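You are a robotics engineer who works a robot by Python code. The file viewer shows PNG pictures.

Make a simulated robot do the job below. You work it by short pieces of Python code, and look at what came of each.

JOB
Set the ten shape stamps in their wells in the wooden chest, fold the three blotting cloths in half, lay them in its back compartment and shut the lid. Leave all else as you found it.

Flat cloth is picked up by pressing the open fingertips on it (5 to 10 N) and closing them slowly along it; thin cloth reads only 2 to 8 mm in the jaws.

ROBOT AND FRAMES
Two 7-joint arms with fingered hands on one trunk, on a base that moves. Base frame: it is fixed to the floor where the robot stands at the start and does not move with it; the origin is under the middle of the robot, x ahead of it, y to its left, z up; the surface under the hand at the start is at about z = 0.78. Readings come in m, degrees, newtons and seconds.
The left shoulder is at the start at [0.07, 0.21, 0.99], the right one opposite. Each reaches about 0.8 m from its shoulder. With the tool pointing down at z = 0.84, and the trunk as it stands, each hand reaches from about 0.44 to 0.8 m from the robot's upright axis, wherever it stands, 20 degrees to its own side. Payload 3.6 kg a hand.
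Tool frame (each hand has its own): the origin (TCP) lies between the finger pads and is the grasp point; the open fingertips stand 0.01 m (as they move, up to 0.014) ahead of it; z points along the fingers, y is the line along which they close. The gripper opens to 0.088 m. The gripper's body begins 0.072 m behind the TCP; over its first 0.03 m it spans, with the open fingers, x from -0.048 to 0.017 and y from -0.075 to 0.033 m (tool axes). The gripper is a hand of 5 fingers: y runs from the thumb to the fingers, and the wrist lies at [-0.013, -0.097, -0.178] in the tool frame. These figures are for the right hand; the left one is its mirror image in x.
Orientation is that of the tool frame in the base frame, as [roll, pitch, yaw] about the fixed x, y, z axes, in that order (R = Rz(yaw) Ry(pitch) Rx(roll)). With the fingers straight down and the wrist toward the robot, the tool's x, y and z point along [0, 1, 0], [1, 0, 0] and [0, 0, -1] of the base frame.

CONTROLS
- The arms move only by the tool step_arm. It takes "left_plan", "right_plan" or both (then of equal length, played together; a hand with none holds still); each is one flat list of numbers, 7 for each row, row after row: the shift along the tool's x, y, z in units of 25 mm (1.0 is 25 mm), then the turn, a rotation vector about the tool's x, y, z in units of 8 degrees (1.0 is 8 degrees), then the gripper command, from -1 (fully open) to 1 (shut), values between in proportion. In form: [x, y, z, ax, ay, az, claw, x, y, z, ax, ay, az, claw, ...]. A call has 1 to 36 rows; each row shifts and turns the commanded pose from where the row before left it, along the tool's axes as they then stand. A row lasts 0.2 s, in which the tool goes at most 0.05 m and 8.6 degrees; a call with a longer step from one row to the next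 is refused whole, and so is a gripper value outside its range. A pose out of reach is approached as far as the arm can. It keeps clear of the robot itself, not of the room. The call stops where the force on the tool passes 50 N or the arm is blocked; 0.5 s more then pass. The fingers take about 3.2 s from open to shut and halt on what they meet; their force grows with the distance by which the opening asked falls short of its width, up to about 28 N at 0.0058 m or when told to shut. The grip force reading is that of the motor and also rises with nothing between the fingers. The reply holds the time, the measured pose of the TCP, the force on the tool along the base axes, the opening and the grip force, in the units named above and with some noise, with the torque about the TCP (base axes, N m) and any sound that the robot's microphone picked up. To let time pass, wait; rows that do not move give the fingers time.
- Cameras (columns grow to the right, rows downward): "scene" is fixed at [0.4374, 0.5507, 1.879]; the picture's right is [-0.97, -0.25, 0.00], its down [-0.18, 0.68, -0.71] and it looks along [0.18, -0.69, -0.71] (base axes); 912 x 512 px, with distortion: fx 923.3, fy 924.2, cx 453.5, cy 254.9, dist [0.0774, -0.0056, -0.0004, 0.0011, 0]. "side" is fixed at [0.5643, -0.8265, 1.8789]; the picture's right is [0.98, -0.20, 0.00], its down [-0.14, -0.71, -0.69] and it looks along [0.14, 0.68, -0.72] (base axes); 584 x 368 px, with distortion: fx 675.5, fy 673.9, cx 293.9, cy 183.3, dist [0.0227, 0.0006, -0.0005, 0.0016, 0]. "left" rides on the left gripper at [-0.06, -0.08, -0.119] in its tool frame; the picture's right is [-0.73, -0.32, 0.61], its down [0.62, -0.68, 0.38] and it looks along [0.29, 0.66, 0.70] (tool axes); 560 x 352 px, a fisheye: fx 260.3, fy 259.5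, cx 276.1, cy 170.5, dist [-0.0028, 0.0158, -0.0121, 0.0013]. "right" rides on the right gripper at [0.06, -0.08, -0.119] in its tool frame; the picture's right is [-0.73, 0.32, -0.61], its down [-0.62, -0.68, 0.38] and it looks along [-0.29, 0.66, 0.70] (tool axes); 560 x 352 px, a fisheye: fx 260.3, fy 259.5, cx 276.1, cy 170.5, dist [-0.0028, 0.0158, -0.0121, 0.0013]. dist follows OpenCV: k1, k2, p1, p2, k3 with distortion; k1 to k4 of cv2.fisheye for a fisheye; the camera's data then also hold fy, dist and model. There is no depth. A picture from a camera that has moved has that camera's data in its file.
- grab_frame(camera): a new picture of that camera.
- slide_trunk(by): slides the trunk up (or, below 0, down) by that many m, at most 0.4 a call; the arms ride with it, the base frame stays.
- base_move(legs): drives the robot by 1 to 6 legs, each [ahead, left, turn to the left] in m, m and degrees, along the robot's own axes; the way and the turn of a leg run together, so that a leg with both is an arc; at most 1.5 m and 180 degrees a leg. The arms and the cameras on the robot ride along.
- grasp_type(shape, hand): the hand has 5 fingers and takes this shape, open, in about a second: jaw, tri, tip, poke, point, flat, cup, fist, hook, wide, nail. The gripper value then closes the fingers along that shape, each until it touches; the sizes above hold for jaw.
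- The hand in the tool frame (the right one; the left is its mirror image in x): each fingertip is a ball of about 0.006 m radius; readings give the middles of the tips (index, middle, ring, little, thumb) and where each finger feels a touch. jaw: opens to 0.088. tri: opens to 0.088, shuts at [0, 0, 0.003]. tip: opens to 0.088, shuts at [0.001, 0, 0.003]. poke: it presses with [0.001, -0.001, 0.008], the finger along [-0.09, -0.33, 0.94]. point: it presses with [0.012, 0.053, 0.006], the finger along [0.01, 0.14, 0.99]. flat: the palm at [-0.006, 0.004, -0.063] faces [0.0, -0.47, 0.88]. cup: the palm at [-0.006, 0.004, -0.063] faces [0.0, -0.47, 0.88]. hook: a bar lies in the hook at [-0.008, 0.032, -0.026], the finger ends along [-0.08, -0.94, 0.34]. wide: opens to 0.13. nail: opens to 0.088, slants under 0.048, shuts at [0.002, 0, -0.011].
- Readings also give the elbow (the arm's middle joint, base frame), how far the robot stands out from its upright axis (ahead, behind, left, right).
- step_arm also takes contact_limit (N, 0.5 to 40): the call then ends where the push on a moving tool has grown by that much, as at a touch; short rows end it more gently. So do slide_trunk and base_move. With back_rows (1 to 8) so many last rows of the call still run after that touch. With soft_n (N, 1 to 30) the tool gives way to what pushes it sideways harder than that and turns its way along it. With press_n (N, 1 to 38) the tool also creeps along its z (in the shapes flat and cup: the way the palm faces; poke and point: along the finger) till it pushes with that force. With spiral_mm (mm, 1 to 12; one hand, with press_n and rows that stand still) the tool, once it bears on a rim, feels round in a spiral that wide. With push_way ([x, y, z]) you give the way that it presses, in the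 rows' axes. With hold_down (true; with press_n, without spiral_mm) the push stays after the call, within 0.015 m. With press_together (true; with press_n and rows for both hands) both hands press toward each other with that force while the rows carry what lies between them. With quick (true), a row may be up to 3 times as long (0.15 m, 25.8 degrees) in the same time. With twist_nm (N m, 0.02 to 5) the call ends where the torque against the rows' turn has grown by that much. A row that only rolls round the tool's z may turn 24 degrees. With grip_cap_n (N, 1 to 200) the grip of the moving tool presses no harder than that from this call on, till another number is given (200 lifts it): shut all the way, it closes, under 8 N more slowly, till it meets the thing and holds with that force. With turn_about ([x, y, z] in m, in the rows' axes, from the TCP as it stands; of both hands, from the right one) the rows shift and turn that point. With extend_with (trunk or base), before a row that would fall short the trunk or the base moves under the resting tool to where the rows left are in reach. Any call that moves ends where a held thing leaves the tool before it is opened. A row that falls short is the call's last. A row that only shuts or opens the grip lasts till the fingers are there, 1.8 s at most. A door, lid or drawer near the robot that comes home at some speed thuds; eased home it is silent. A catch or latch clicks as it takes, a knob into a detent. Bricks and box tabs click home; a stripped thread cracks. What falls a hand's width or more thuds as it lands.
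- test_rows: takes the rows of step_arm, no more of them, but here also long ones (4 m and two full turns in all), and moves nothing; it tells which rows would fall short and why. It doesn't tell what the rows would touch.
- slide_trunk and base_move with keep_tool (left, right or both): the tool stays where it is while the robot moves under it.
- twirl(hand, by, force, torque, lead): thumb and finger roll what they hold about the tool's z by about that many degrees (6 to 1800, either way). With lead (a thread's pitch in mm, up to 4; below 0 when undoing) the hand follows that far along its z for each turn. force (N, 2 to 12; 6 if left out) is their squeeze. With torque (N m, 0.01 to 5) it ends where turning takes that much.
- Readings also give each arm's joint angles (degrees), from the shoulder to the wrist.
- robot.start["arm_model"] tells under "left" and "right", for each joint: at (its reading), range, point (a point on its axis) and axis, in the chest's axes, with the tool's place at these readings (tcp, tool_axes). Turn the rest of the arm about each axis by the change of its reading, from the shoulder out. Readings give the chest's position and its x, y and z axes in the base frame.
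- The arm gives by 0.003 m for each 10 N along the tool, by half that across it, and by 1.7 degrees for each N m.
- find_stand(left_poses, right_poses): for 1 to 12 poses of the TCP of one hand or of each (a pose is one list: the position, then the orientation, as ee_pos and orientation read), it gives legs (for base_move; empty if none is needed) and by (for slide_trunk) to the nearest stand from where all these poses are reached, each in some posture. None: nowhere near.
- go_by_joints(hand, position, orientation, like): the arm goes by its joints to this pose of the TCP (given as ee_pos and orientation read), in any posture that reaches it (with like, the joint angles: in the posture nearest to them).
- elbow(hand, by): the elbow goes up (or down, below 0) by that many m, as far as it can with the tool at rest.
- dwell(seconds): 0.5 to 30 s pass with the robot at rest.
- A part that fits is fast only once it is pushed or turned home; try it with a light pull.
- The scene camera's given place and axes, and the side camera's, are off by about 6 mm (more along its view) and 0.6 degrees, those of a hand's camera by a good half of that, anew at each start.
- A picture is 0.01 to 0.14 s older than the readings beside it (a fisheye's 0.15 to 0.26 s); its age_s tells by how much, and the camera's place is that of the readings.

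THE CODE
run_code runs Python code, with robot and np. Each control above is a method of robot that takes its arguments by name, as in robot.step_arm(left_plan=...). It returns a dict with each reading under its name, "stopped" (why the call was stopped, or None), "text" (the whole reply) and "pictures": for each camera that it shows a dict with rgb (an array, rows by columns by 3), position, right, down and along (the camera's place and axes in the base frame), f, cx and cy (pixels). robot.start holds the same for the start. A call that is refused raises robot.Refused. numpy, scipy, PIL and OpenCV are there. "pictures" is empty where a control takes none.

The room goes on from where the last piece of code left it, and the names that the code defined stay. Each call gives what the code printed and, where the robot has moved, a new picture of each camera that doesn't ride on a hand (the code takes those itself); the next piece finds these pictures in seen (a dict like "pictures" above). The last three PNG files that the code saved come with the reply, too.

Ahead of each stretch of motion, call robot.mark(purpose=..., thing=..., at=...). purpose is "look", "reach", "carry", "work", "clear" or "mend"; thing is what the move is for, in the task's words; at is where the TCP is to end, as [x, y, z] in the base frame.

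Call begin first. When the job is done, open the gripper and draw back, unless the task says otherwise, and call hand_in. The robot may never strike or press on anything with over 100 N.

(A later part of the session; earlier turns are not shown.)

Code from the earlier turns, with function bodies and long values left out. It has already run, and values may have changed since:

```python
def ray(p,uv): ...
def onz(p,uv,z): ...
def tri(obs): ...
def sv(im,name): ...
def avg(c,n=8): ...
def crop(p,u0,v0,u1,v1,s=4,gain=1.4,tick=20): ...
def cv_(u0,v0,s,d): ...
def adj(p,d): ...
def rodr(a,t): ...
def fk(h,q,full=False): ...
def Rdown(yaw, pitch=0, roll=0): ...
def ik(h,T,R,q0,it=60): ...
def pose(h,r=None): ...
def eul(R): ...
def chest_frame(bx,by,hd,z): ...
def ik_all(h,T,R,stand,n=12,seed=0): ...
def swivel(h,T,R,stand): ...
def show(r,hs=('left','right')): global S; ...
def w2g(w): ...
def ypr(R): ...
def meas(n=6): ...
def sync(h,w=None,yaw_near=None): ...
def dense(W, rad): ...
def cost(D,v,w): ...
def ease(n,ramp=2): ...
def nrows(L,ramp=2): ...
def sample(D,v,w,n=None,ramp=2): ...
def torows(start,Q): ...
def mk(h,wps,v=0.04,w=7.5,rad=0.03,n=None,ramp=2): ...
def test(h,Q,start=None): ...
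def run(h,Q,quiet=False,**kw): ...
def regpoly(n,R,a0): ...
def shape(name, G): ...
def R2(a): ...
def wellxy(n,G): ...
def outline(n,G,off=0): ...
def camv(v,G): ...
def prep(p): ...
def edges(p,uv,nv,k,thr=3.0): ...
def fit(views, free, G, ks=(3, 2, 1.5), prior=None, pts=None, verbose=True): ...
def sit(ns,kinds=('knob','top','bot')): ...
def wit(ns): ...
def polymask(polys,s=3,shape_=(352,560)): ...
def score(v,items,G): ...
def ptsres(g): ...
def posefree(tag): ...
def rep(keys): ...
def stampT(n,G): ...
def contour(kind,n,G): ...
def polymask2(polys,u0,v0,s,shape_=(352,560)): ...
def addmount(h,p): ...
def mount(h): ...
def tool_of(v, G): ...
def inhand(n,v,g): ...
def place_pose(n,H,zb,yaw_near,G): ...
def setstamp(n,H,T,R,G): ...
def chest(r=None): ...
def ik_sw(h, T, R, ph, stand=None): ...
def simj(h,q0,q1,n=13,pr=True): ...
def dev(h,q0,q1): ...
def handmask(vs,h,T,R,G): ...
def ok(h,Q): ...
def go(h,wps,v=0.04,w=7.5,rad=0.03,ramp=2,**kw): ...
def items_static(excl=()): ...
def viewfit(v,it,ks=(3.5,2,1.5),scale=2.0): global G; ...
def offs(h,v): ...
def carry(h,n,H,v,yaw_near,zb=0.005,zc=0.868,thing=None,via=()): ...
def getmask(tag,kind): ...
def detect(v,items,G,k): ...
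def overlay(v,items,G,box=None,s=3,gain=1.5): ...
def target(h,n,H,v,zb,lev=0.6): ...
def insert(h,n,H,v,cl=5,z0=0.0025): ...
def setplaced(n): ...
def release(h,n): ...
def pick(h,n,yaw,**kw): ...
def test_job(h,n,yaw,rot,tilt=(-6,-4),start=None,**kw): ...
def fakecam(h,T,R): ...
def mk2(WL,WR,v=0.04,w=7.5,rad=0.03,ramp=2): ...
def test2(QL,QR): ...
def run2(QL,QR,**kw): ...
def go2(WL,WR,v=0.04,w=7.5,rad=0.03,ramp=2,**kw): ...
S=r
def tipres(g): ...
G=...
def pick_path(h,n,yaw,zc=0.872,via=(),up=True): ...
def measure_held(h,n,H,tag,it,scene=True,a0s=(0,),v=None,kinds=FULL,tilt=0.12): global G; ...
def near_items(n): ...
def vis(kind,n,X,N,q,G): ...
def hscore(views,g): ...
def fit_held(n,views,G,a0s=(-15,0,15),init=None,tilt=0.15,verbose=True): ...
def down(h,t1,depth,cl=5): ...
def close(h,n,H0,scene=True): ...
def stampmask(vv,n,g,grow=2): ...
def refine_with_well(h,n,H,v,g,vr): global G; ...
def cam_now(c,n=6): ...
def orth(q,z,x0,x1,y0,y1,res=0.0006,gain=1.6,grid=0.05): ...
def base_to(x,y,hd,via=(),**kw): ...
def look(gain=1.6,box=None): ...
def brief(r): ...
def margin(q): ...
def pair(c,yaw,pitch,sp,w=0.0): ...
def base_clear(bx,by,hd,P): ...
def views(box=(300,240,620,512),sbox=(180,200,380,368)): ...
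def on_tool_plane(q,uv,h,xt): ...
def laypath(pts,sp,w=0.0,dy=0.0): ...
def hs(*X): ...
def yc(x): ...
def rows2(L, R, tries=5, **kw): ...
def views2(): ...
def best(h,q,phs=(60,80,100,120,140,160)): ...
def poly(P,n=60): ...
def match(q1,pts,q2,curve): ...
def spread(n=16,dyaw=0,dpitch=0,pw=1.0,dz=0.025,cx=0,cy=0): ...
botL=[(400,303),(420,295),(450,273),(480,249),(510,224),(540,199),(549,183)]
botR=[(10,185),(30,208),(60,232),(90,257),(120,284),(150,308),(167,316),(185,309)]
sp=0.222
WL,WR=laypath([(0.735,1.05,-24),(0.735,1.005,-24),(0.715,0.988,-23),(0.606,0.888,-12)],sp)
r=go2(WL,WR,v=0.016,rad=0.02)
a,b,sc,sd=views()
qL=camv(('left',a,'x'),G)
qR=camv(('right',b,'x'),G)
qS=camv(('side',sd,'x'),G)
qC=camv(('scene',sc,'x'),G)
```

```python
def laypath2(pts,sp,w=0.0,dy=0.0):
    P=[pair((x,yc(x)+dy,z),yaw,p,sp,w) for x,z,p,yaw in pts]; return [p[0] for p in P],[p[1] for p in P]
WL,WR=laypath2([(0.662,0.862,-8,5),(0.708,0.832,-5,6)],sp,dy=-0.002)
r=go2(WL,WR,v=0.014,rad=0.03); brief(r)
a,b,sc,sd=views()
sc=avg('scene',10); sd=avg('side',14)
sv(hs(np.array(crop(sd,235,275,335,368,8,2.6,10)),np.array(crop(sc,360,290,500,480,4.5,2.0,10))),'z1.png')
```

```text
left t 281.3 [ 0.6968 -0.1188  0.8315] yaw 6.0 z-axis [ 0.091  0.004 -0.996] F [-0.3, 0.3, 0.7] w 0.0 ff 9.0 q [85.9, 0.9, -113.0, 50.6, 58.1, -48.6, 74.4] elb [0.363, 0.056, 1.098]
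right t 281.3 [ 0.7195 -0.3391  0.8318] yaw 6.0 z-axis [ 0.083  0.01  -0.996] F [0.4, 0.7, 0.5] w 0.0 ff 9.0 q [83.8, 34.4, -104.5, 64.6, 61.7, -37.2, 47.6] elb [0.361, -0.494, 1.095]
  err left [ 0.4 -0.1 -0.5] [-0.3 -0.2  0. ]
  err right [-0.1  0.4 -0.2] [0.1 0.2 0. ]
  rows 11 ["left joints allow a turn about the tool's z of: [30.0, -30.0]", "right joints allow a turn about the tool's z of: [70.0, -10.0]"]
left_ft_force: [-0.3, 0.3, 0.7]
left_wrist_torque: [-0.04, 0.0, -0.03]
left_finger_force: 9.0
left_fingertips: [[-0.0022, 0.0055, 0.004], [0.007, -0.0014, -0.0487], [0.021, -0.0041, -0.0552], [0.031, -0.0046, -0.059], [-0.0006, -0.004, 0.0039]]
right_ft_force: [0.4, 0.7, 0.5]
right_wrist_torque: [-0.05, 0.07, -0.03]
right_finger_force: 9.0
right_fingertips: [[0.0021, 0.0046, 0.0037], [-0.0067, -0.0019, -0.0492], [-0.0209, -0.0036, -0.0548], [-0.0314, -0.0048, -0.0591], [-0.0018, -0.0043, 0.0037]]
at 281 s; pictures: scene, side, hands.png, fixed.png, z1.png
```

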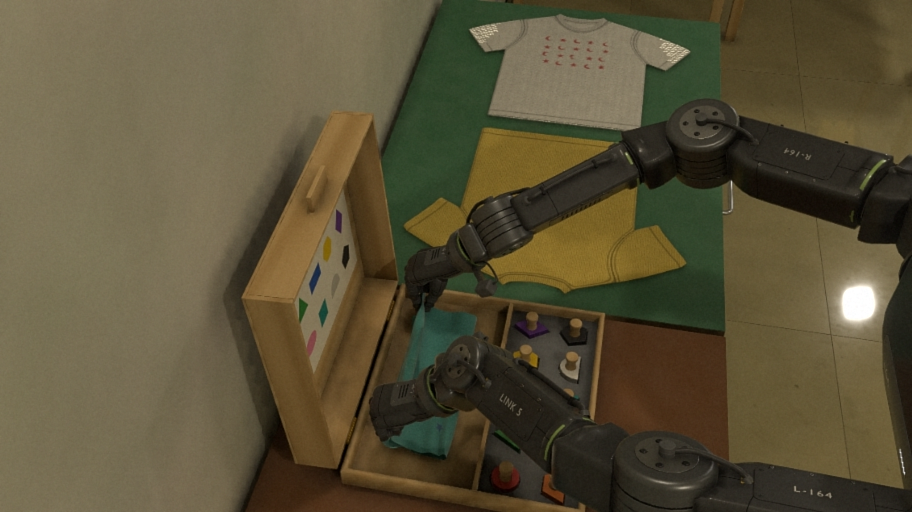

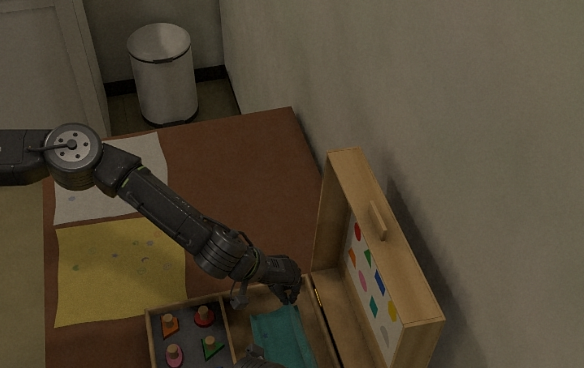

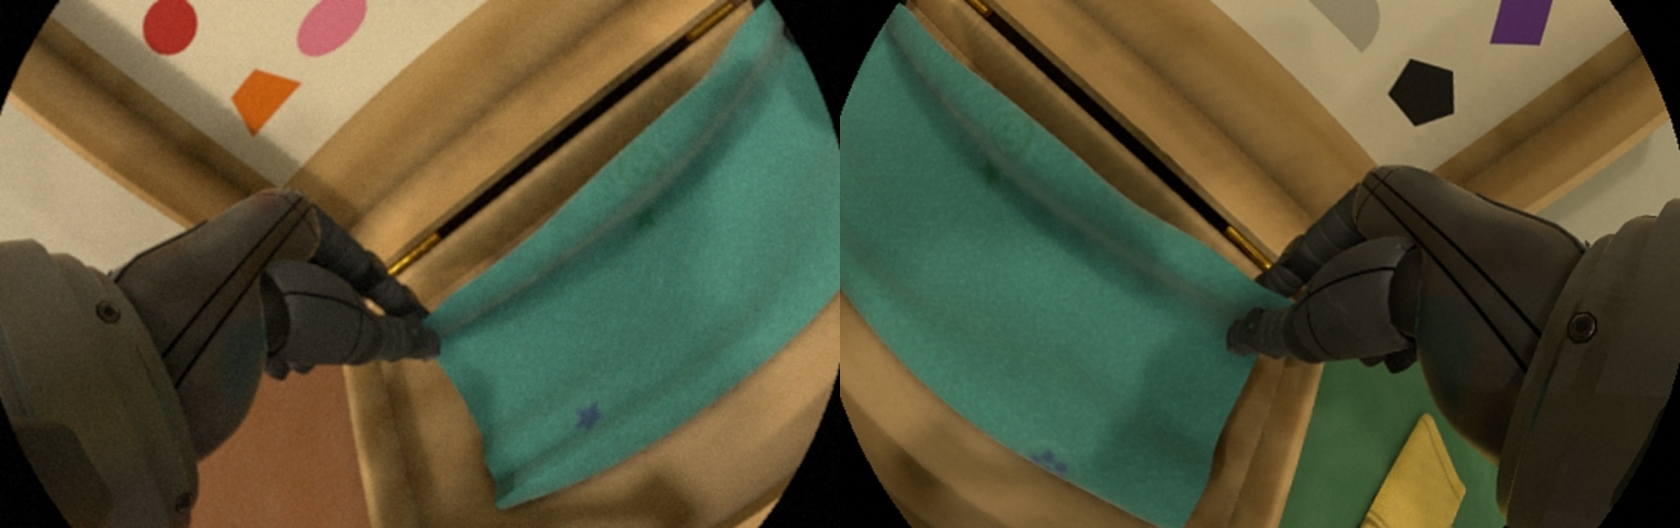

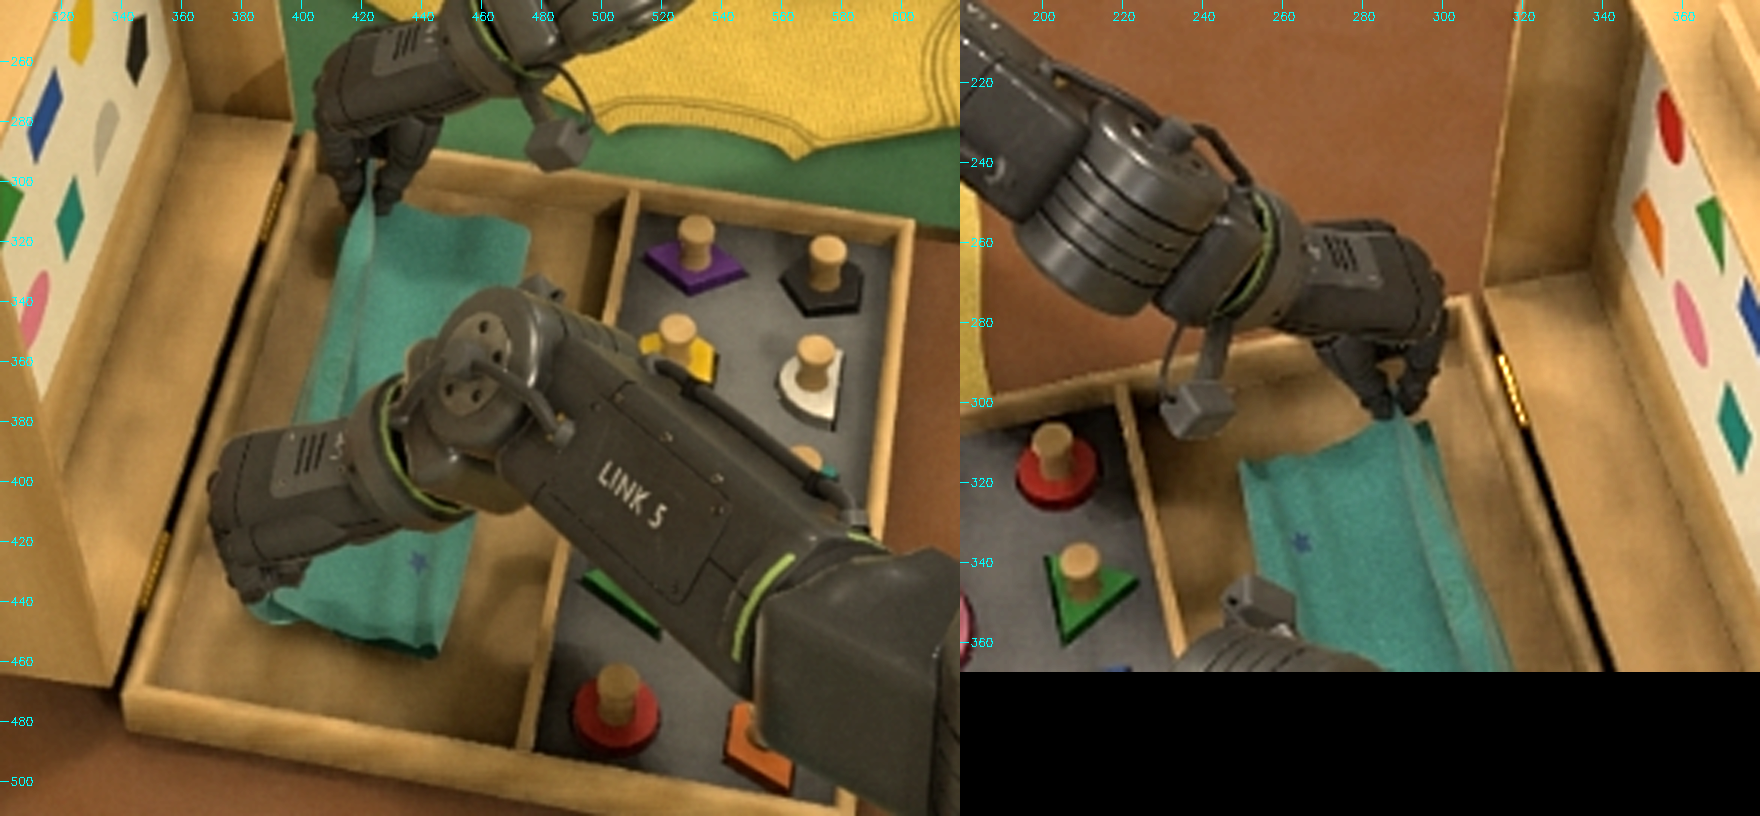

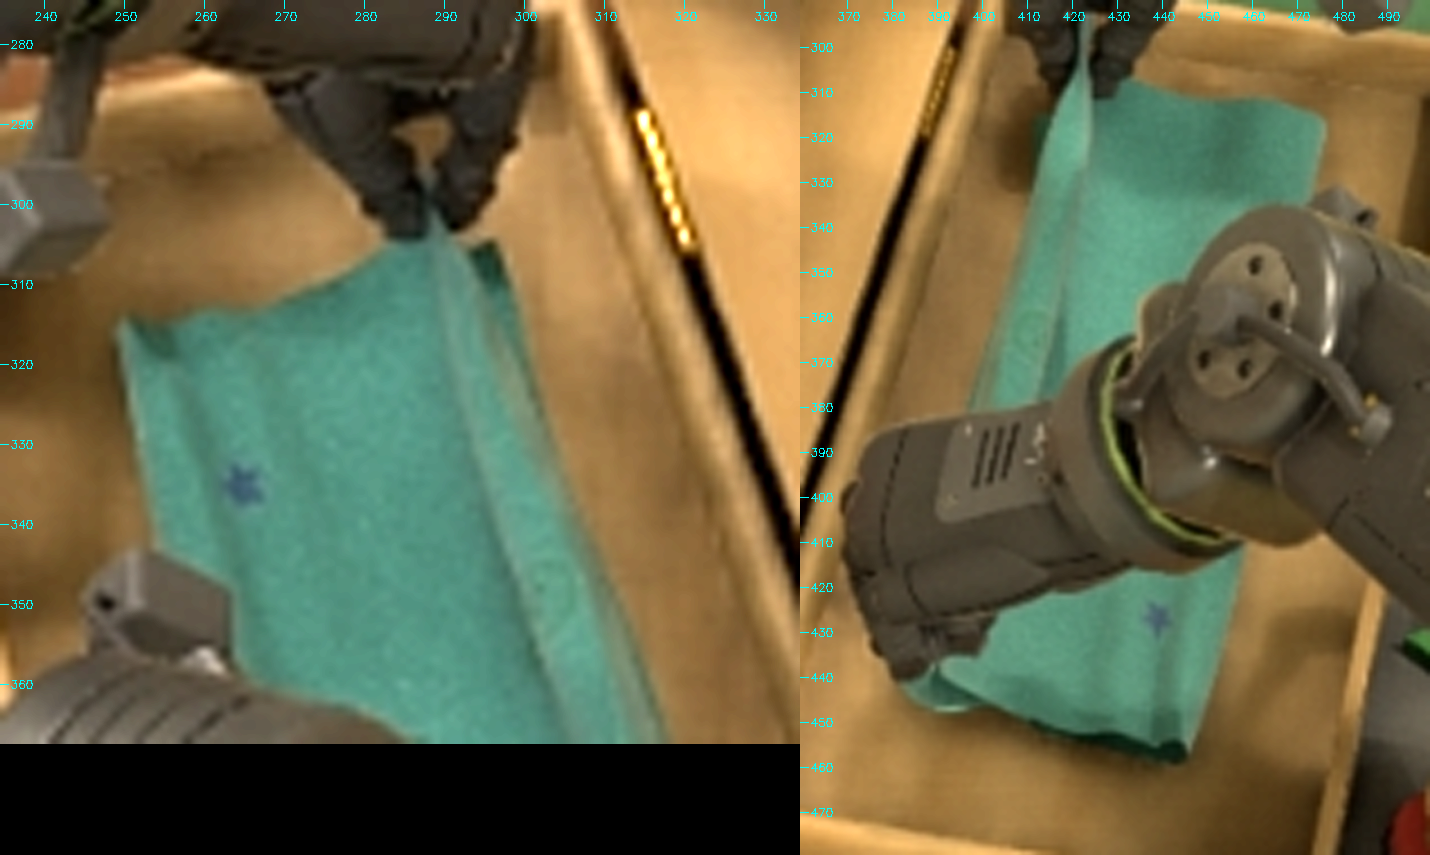

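```python
WL,WR=laypath2([(0.655,0.864,-6,6),(0.680,0.835,-3,6),(0.684,0.807,0,6)],sp,dy=-0.002)
r=go2(WL,WR,v=0.012,rad=0.008); brief(r)
a,b,sc,sd=views()
sc=avg('scene',10); sd=avg('side',14)
sv(hs(np.array(crop(sd,225,275,325,368,8,2.6,10)),np.array(crop(sc,360,290,500,480,4.5,2.0,10))),'z1.png')
```

```text
left t 284.4 [ 0.6726 -0.1199  0.8063] yaw 6.0 z-axis [ 0.004 -0.001 -1.   ] F [0.1, 0.2, 0.4] w 0.0 ff 9.1 q [84.3, 1.7, -113.2, 52.7, 61.2, -50.0, 73.2] elb [0.362, 0.061, 1.09]
right t 284.4 [ 0.6957 -0.3401  0.8078] yaw 6.1 z-axis [ 0.002  0.002 -1.   ] F [0.0, 0.8, 2.8] w 0.0 ff 9.1 q [83.4, 35.0, -107.2, 66.5, 64.9, -38.6, 47.2] elb [0.359, -0.497, 1.093]
  err left [ 0.2  0.4 -0.7] [-0.1 -0.2  0. ]
  err right [0.1 1.  0.8] [ 0.1 -0.1  0.1]
  rows 13 ["left joints allow a turn about the tool's z of: [40.0, -30.0]", "right joints allow a turn about the tool's z of: [80.0, -10.0]"]
left_ft_force: [0.1, 0.2, 0.4]
left_wrist_torque: [-0.06, 0.01, -0.01]
left_finger_force: 9.1
left_fingertips: [[-0.002, 0.0065, 0.0039], [0.007, -0.0014, -0.0487], [0.021, -0.0041, -0.0552], [0.031, -0.0046, -0.059], [-0.0006, -0.004, 0.0039]]
right_ft_force: [0.0, 0.8, 2.8]
right_wrist_torque: [-0.05, 0.09, -0.03]
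right_finger_force: 9.1
right_fingertips: [[0.0021, 0.0046, 0.0037], [-0.0067, -0.0019, -0.0492], [-0.0209, -0.0036, -0.0548], [-0.0314, -0.0048, -0.0591], [-0.0012, -0.0039, 0.0035]]
at 284 s; pictures: scene, side, hands.png, fixed.png, z1.png
```

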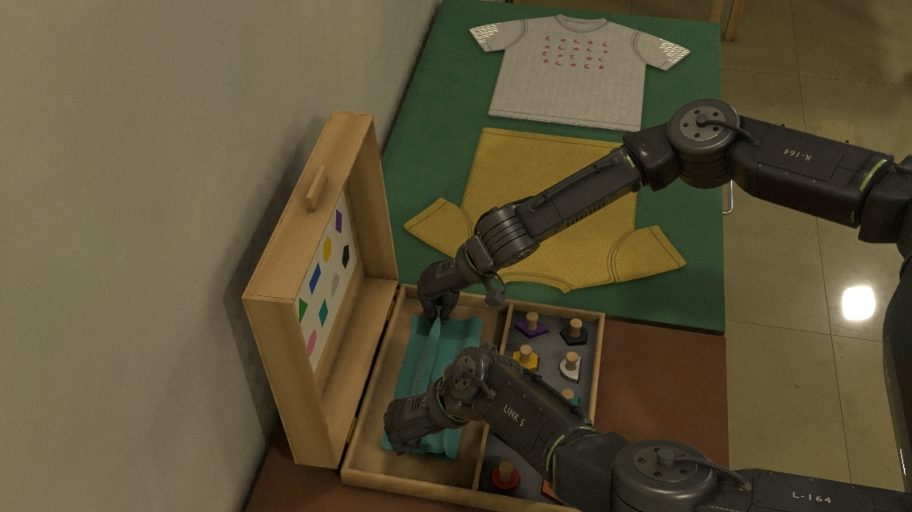

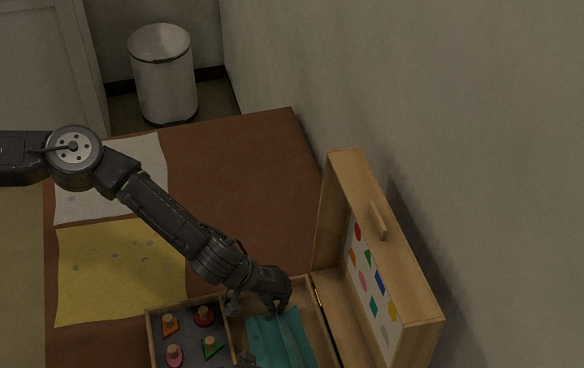

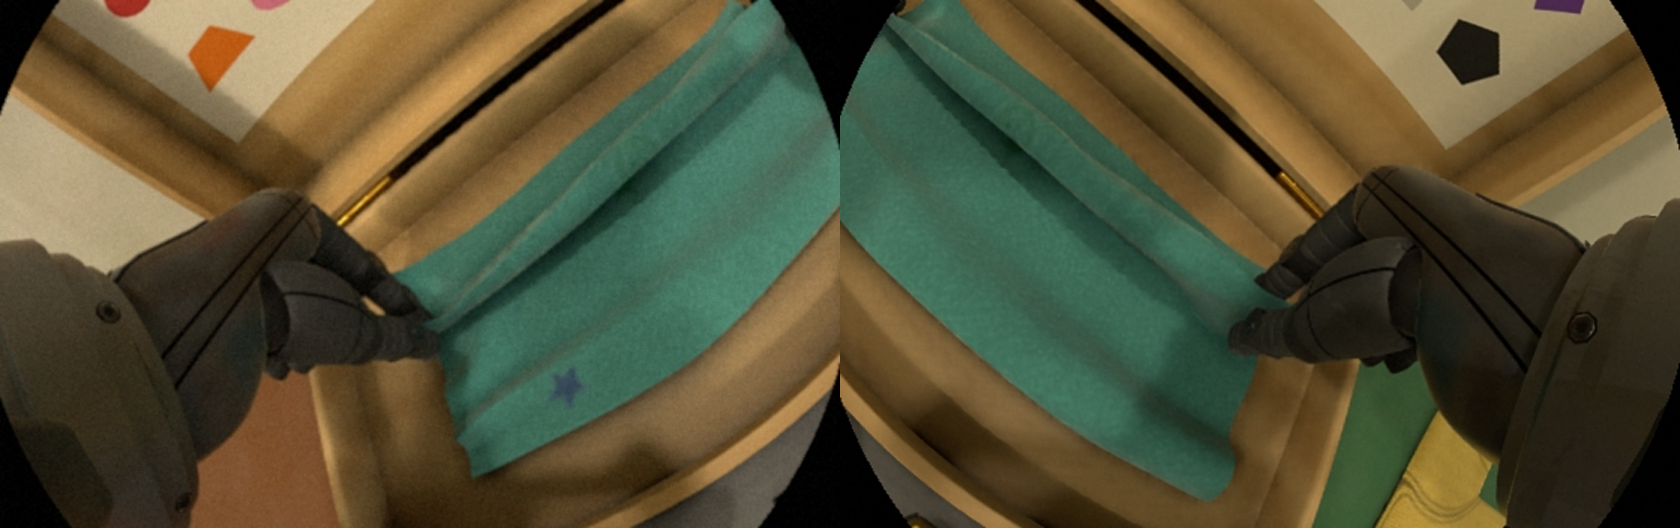

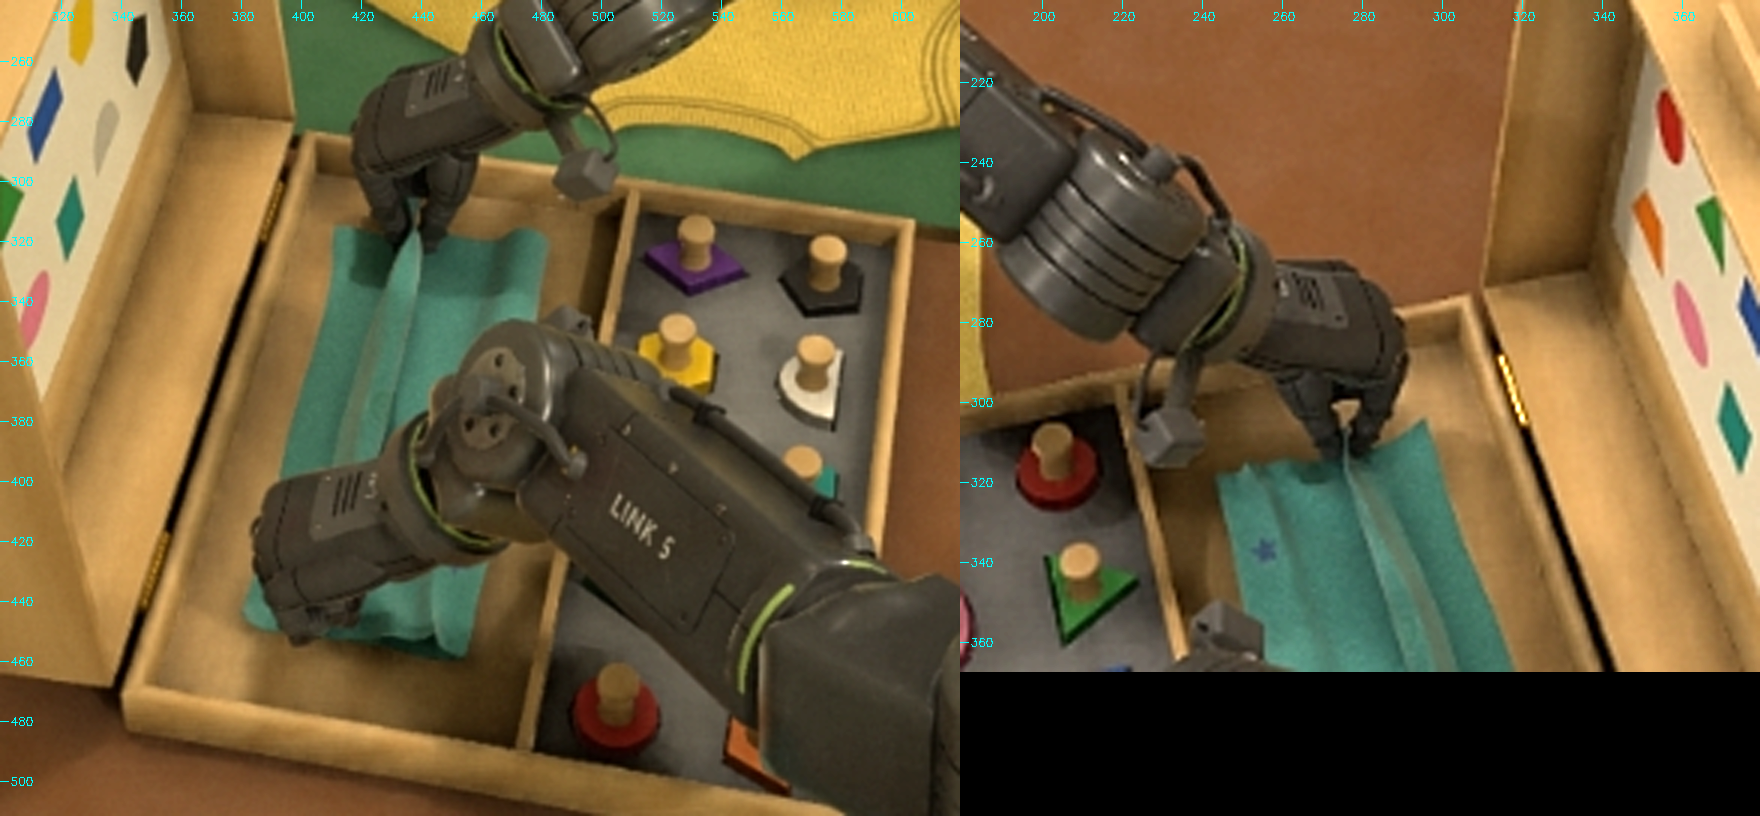

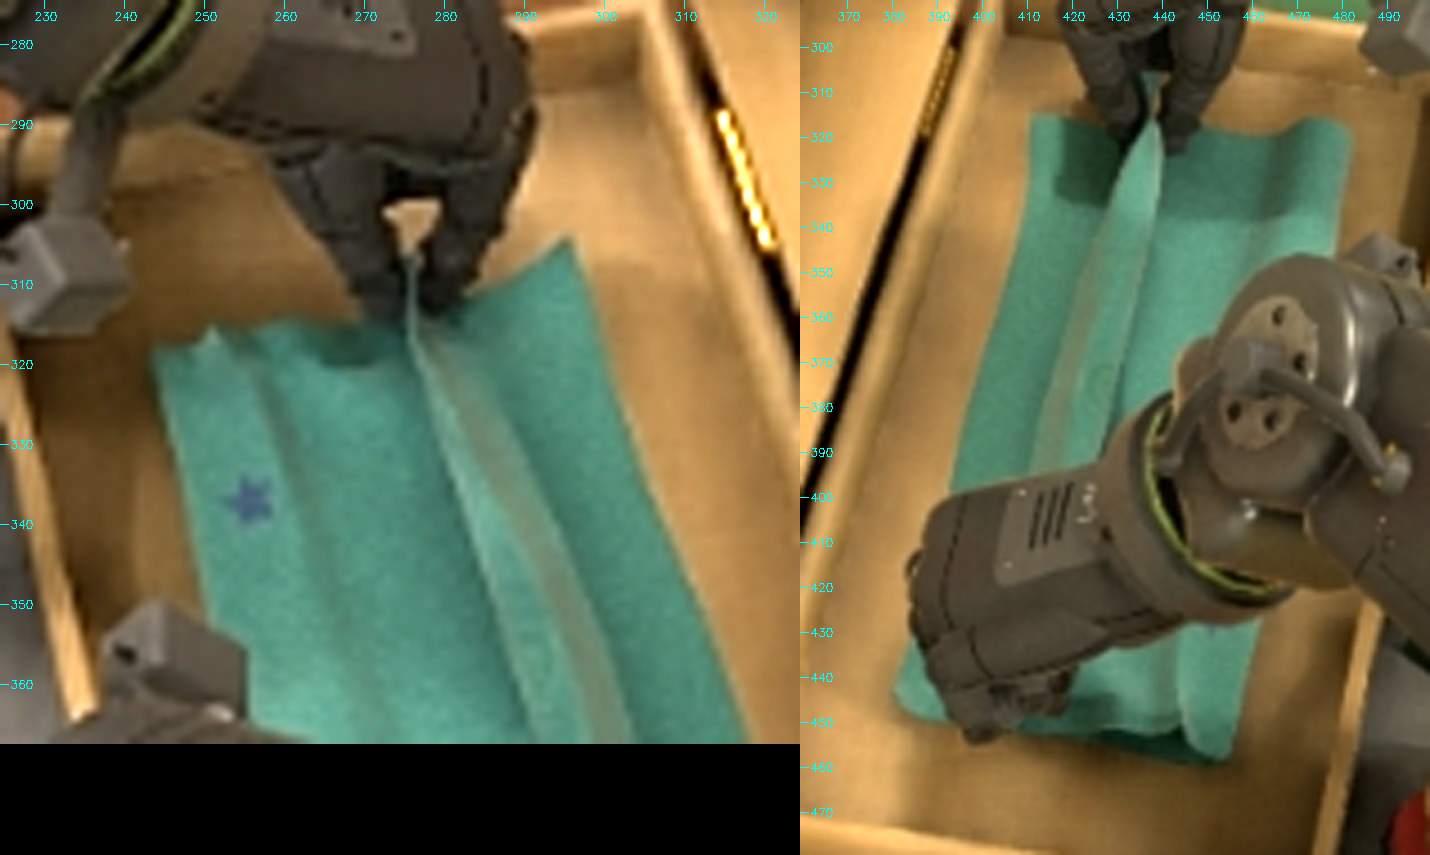

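```python
robot.mark(purpose='clear',thing='teal blotting cloth',at=[0.69,-0.118,0.81])
WL,WR=laypath2([(0.703,0.810,0,6)],sp,0.03,dy=-0.002)
QL,QR=mk2(WL,WR,v=0.004,ramp=1); t=test2(QL,QR); assert 'every row is in reach' in t,t
r=run2(QL,QR); brief(r)
a,b,sc,sd=views()
sc=avg('scene',10); sd=avg('side',14)
sv(hs(np.array(crop(sd,225,275,325,368,8,2.6,10)),np.array(crop(sc,360,290,500,480,4.5,2.0,10))),'z1.png')
```

```text
left t 286.2 [ 0.6923 -0.1188  0.8089] yaw 6.0 z-axis [ 0.004 -0.001 -1.   ] F [-0.4, 0.2, -0.2] w 0.0292 ff 0.0 q [82.5, -1.9, -111.1, 42.5, 64.7, -48.4, 65.2] elb [0.361, 0.041, 1.081]
right t 286.2 [ 0.715 -0.339  0.809] yaw 6.1 z-axis [ 0.002  0.    -1.   ] F [-0.2, 0.5, 0.6] w 0.03 ff 0.0 q [82.4, 31.3, -105.6, 58.7, 69.9, -38.0, 40.5] elb [0.366, -0.479, 1.087]
  err left [ 0.9  0.2 -1.1] [-0.1 -0.2  0. ]
  err right [ 0.4  0.8 -1. ] [ 0.  -0.1  0.1]
  rows 6 ["left joints allow a turn about the tool's z of: [30.0, -20.0]", "right joints allow a turn about the tool's z of: [60.0, -10.0]"]
left_ft_force: [-0.4, 0.2, -0.2]
left_wrist_torque: [-0.04, -0.05, -0.01]
left_finger_force: 0.0
left_fingertips: [[-0.0006, 0.0206, 0.0037], [0.0069, -0.0039, -0.0404], [0.0207, -0.0053, -0.0473], [0.0314, -0.0075, -0.0518], [-0.0001, -0.0218, 0.0025]]
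right_ft_force: [-0.2, 0.5, 0.6]
right_wrist_torque: [-0.09, 0.01, -0.04]
right_finger_force: 0.0
right_fingertips: [[-0.0005, 0.021, 0.0025], [-0.007, -0.0036, -0.0399], [-0.0211, -0.0046, -0.046], [-0.0294, -0.0073, -0.052], [-0.0005, -0.0202, 0.0022]]
at 286 s; pictures: scene, side, hands.png, fixed.png, z1.png
```

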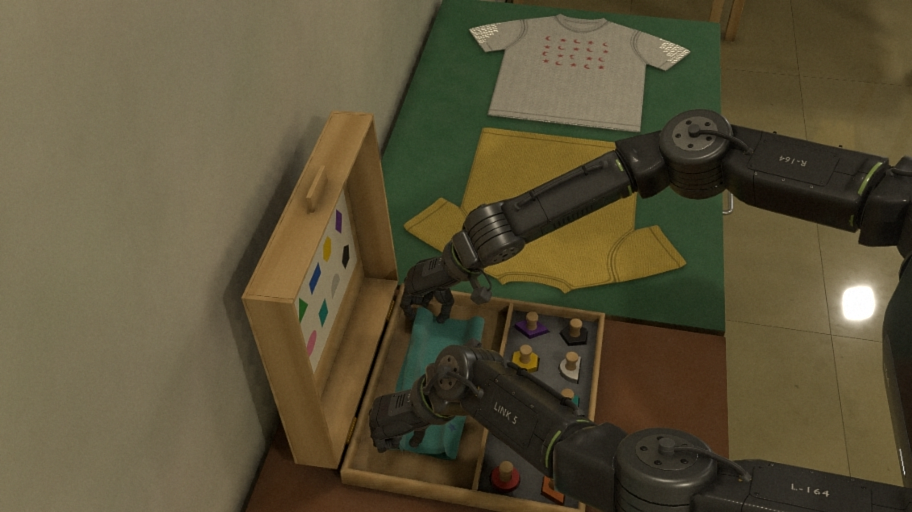

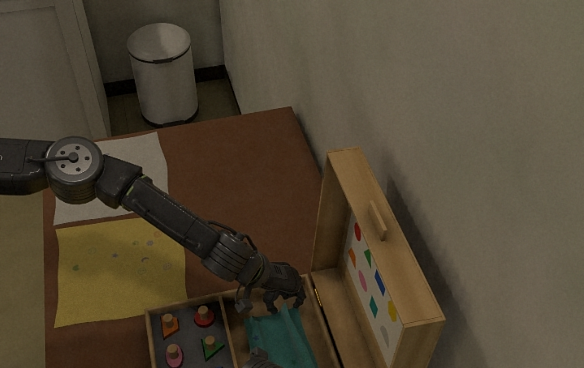

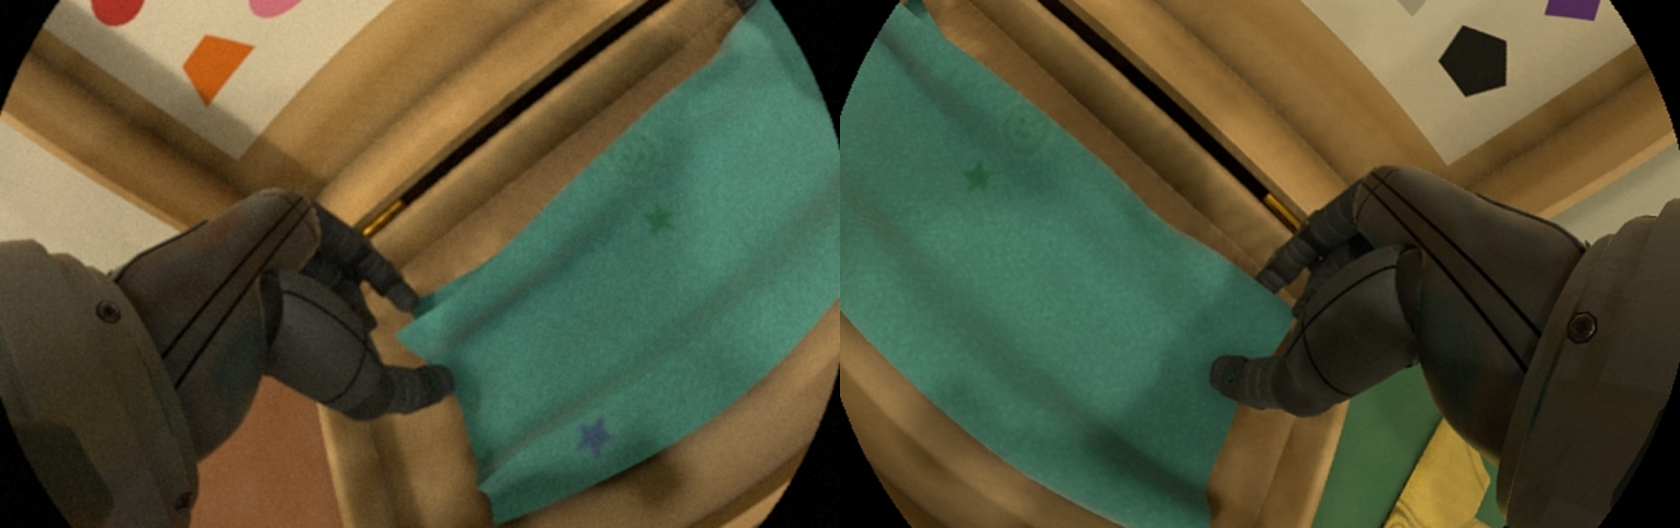

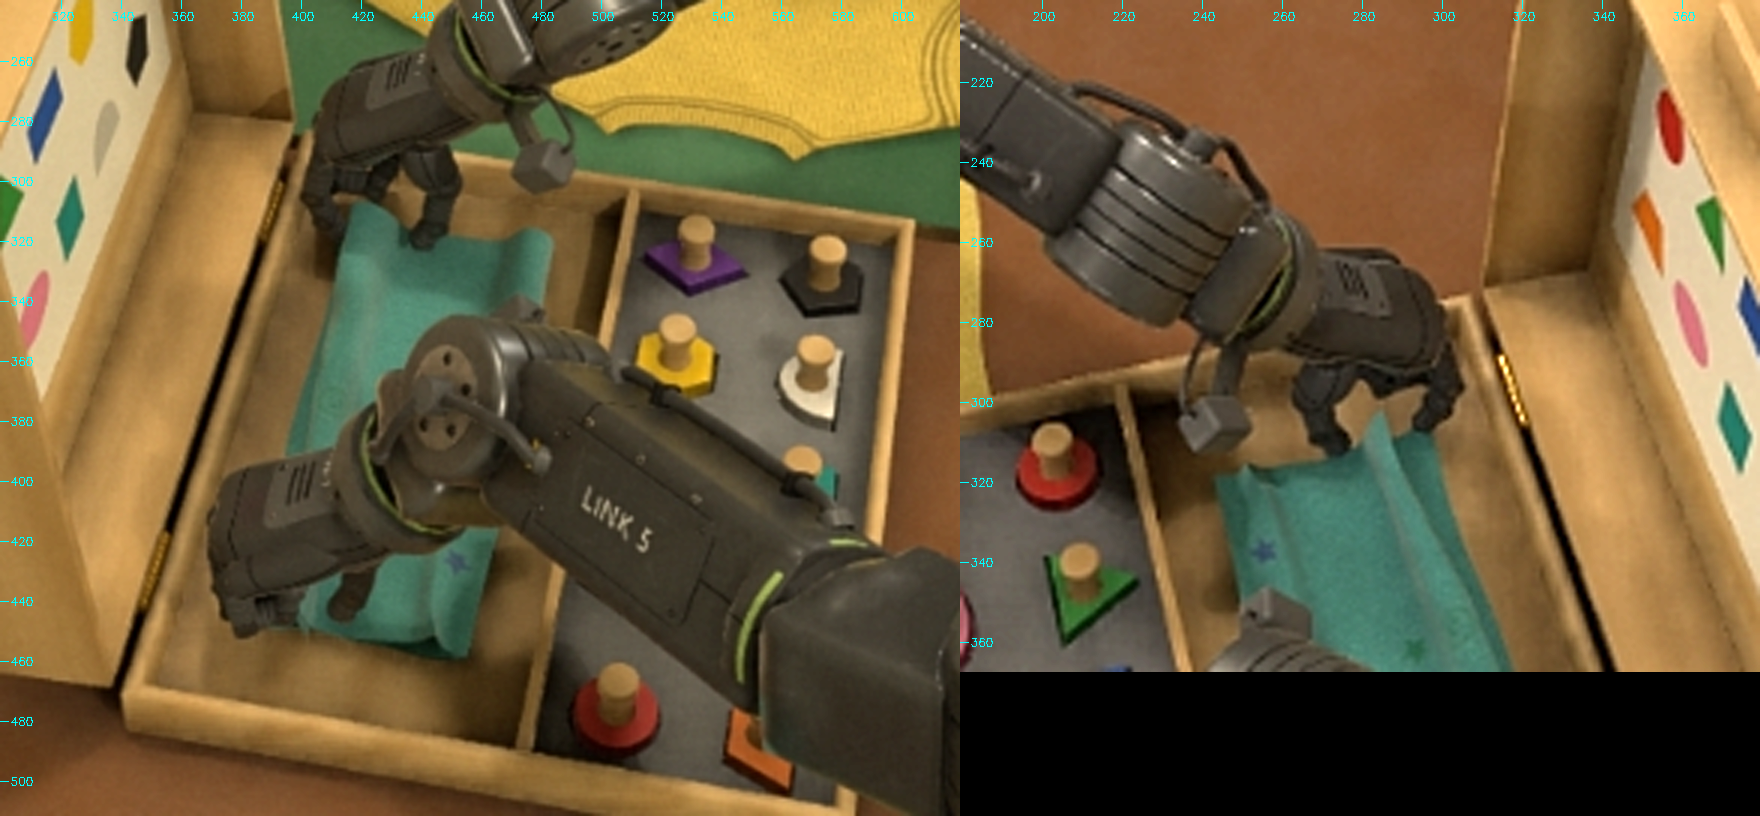

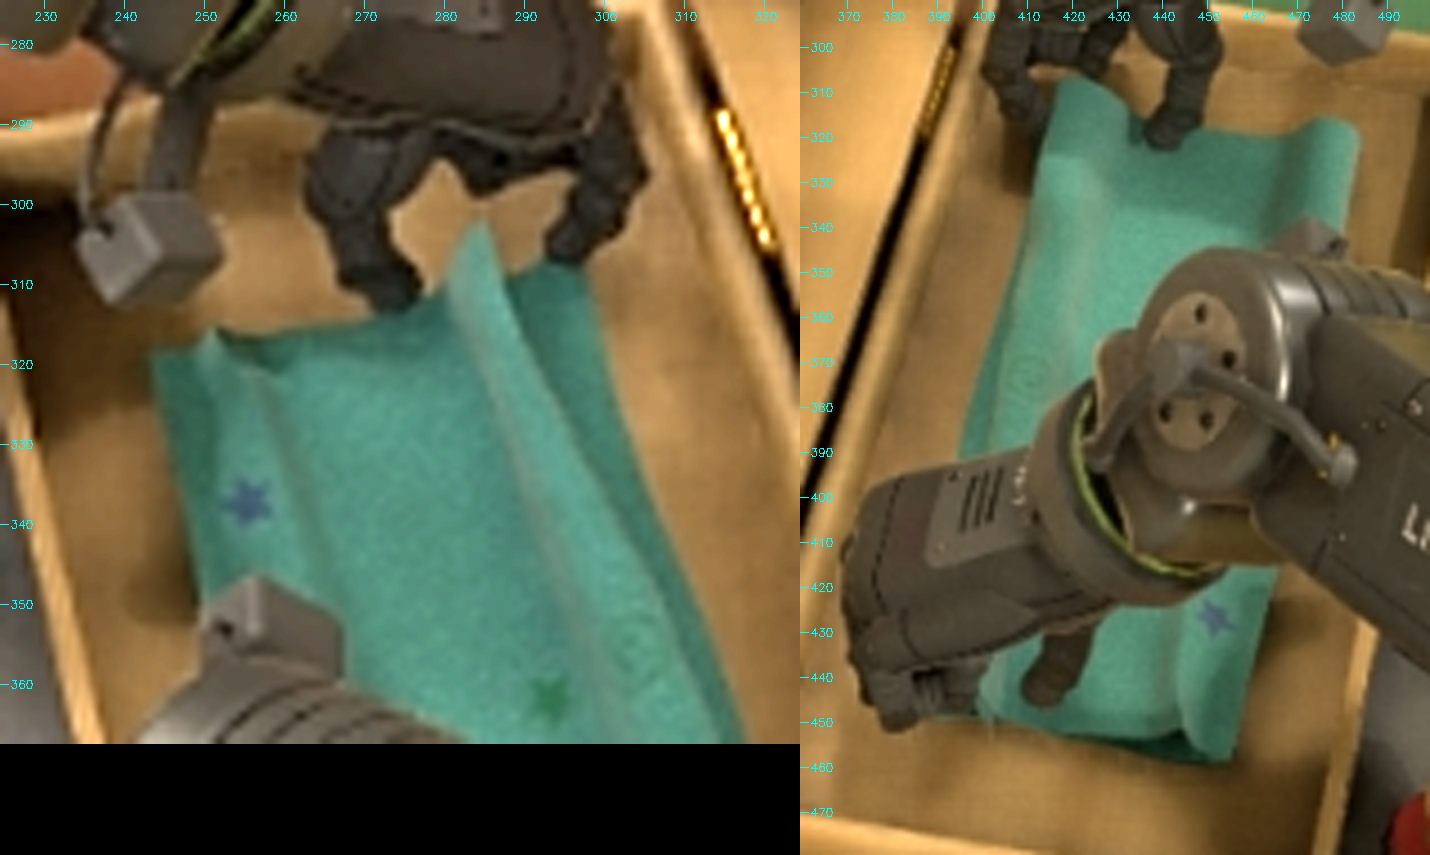

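```python
robot.mark(purpose='clear',thing='teal blotting cloth',at=[0.692,-0.119,0.87])
r=robot.slide_trunk(by=0.06); show(r)
for h in('left','right'): sync(h,0.03)
robot.mark(purpose='reach',thing='yellow blotting cloth',at=[0.382,0.172,0.80])
bx,by,_=S['robot x, y, heading']; hd=np.radians(3.7)
sp=0.216
l,r_=pair((bx+0.57*np.cos(hd),by+0.57*np.sin(hd),0.895),3.7,0.6,sp,0.03)
r=go2([l],[r_],v=0.035)
r=base_to(-0.185,0.047,1.7)
a,b,sc,sd=views()
```

```text
left t 287.5 [ 0.6922 -0.1184  0.8685] yaw 6.0 z-axis [ 0.004 -0.001 -1.   ] F [-0.2, 0.6, 0.1] w 0.0294 ff 0.0 q [81.5, -1.7, -109.1, 42.3, 62.9, -49.0, 64.7] elb [0.36, 0.042, 1.138]
right t 287.5 [ 0.715  -0.3392  0.8683] yaw 6.1 z-axis [ 0.002  0.    -1.   ] F [0.7, 0.2, -0.3] w 0.0302 ff 0.1 q [82.4, 31.2, -106.1, 58.5, 70.1, -37.6, 40.5] elb [0.367, -0.478, 1.148]
left t 290.2 [ 0.5606 -0.0123  0.8962] yaw 3.9 z-axis [-0.011  0.001 -1.   ] F [0.5, -0.2, 0.0] w 0.0297 ff 0.0 q [91.9, 33.3, -114.0, 100.9, 46.9, -59.0, 86.9] elb [0.318, 0.222, 1.191]
right t 290.2 [ 0.5748 -0.2275  0.8971] yaw 3.6 z-axis [-0.011  0.005 -1.   ] F [1.1, 0.4, 0.6] w 0.0302 ff 0.0 q [86.5, 35.5, -106.6, 101.2, 45.0, -62.2, 82.8] elb [0.359, -0.499, 1.169]
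  err left [-0.6  0.2  1.2] [0.1 0.  0.2]
  err right [-0.4  0.6  2.1] [ 0.3  0.  -0.1]
  rows 8 ["left joints allow a turn about the tool's z of: [40.0, -90.0]", "right joints allow a turn about the tool's z of: [90.0, -40.0]"]
legs [[-0.174, 0.213, -2.084]]
left t 292.6 [0.3808 0.1706 0.8966] yaw 1.8 z-axis [-0.009 -0.    -1.   ] F [0.0, 0.4, -0.1] w 0.0297 ff 0.1 q [91.9, 33.2, -113.9, 100.9, 46.9, -59.0, 86.9] elb [0.148, 0.413, 1.191]
right t 292.6 [ 0.3874 -0.0451  0.8974] yaw 1.4 z-axis [-0.01 -0.   -1.  ] F [0.6, -0.1, 0.6] w 0.0302 ff 0.1 q [86.6, 35.3, -106.7, 101.0, 45.1, -62.4, 82.6] elb [0.163, -0.308, 1.169]
[-0.1837, 0.047, 1.6] [-0.18, 0.0481, 1.1933]
at 293 s; pictures: scene, side, hands.png, fixed.png
```

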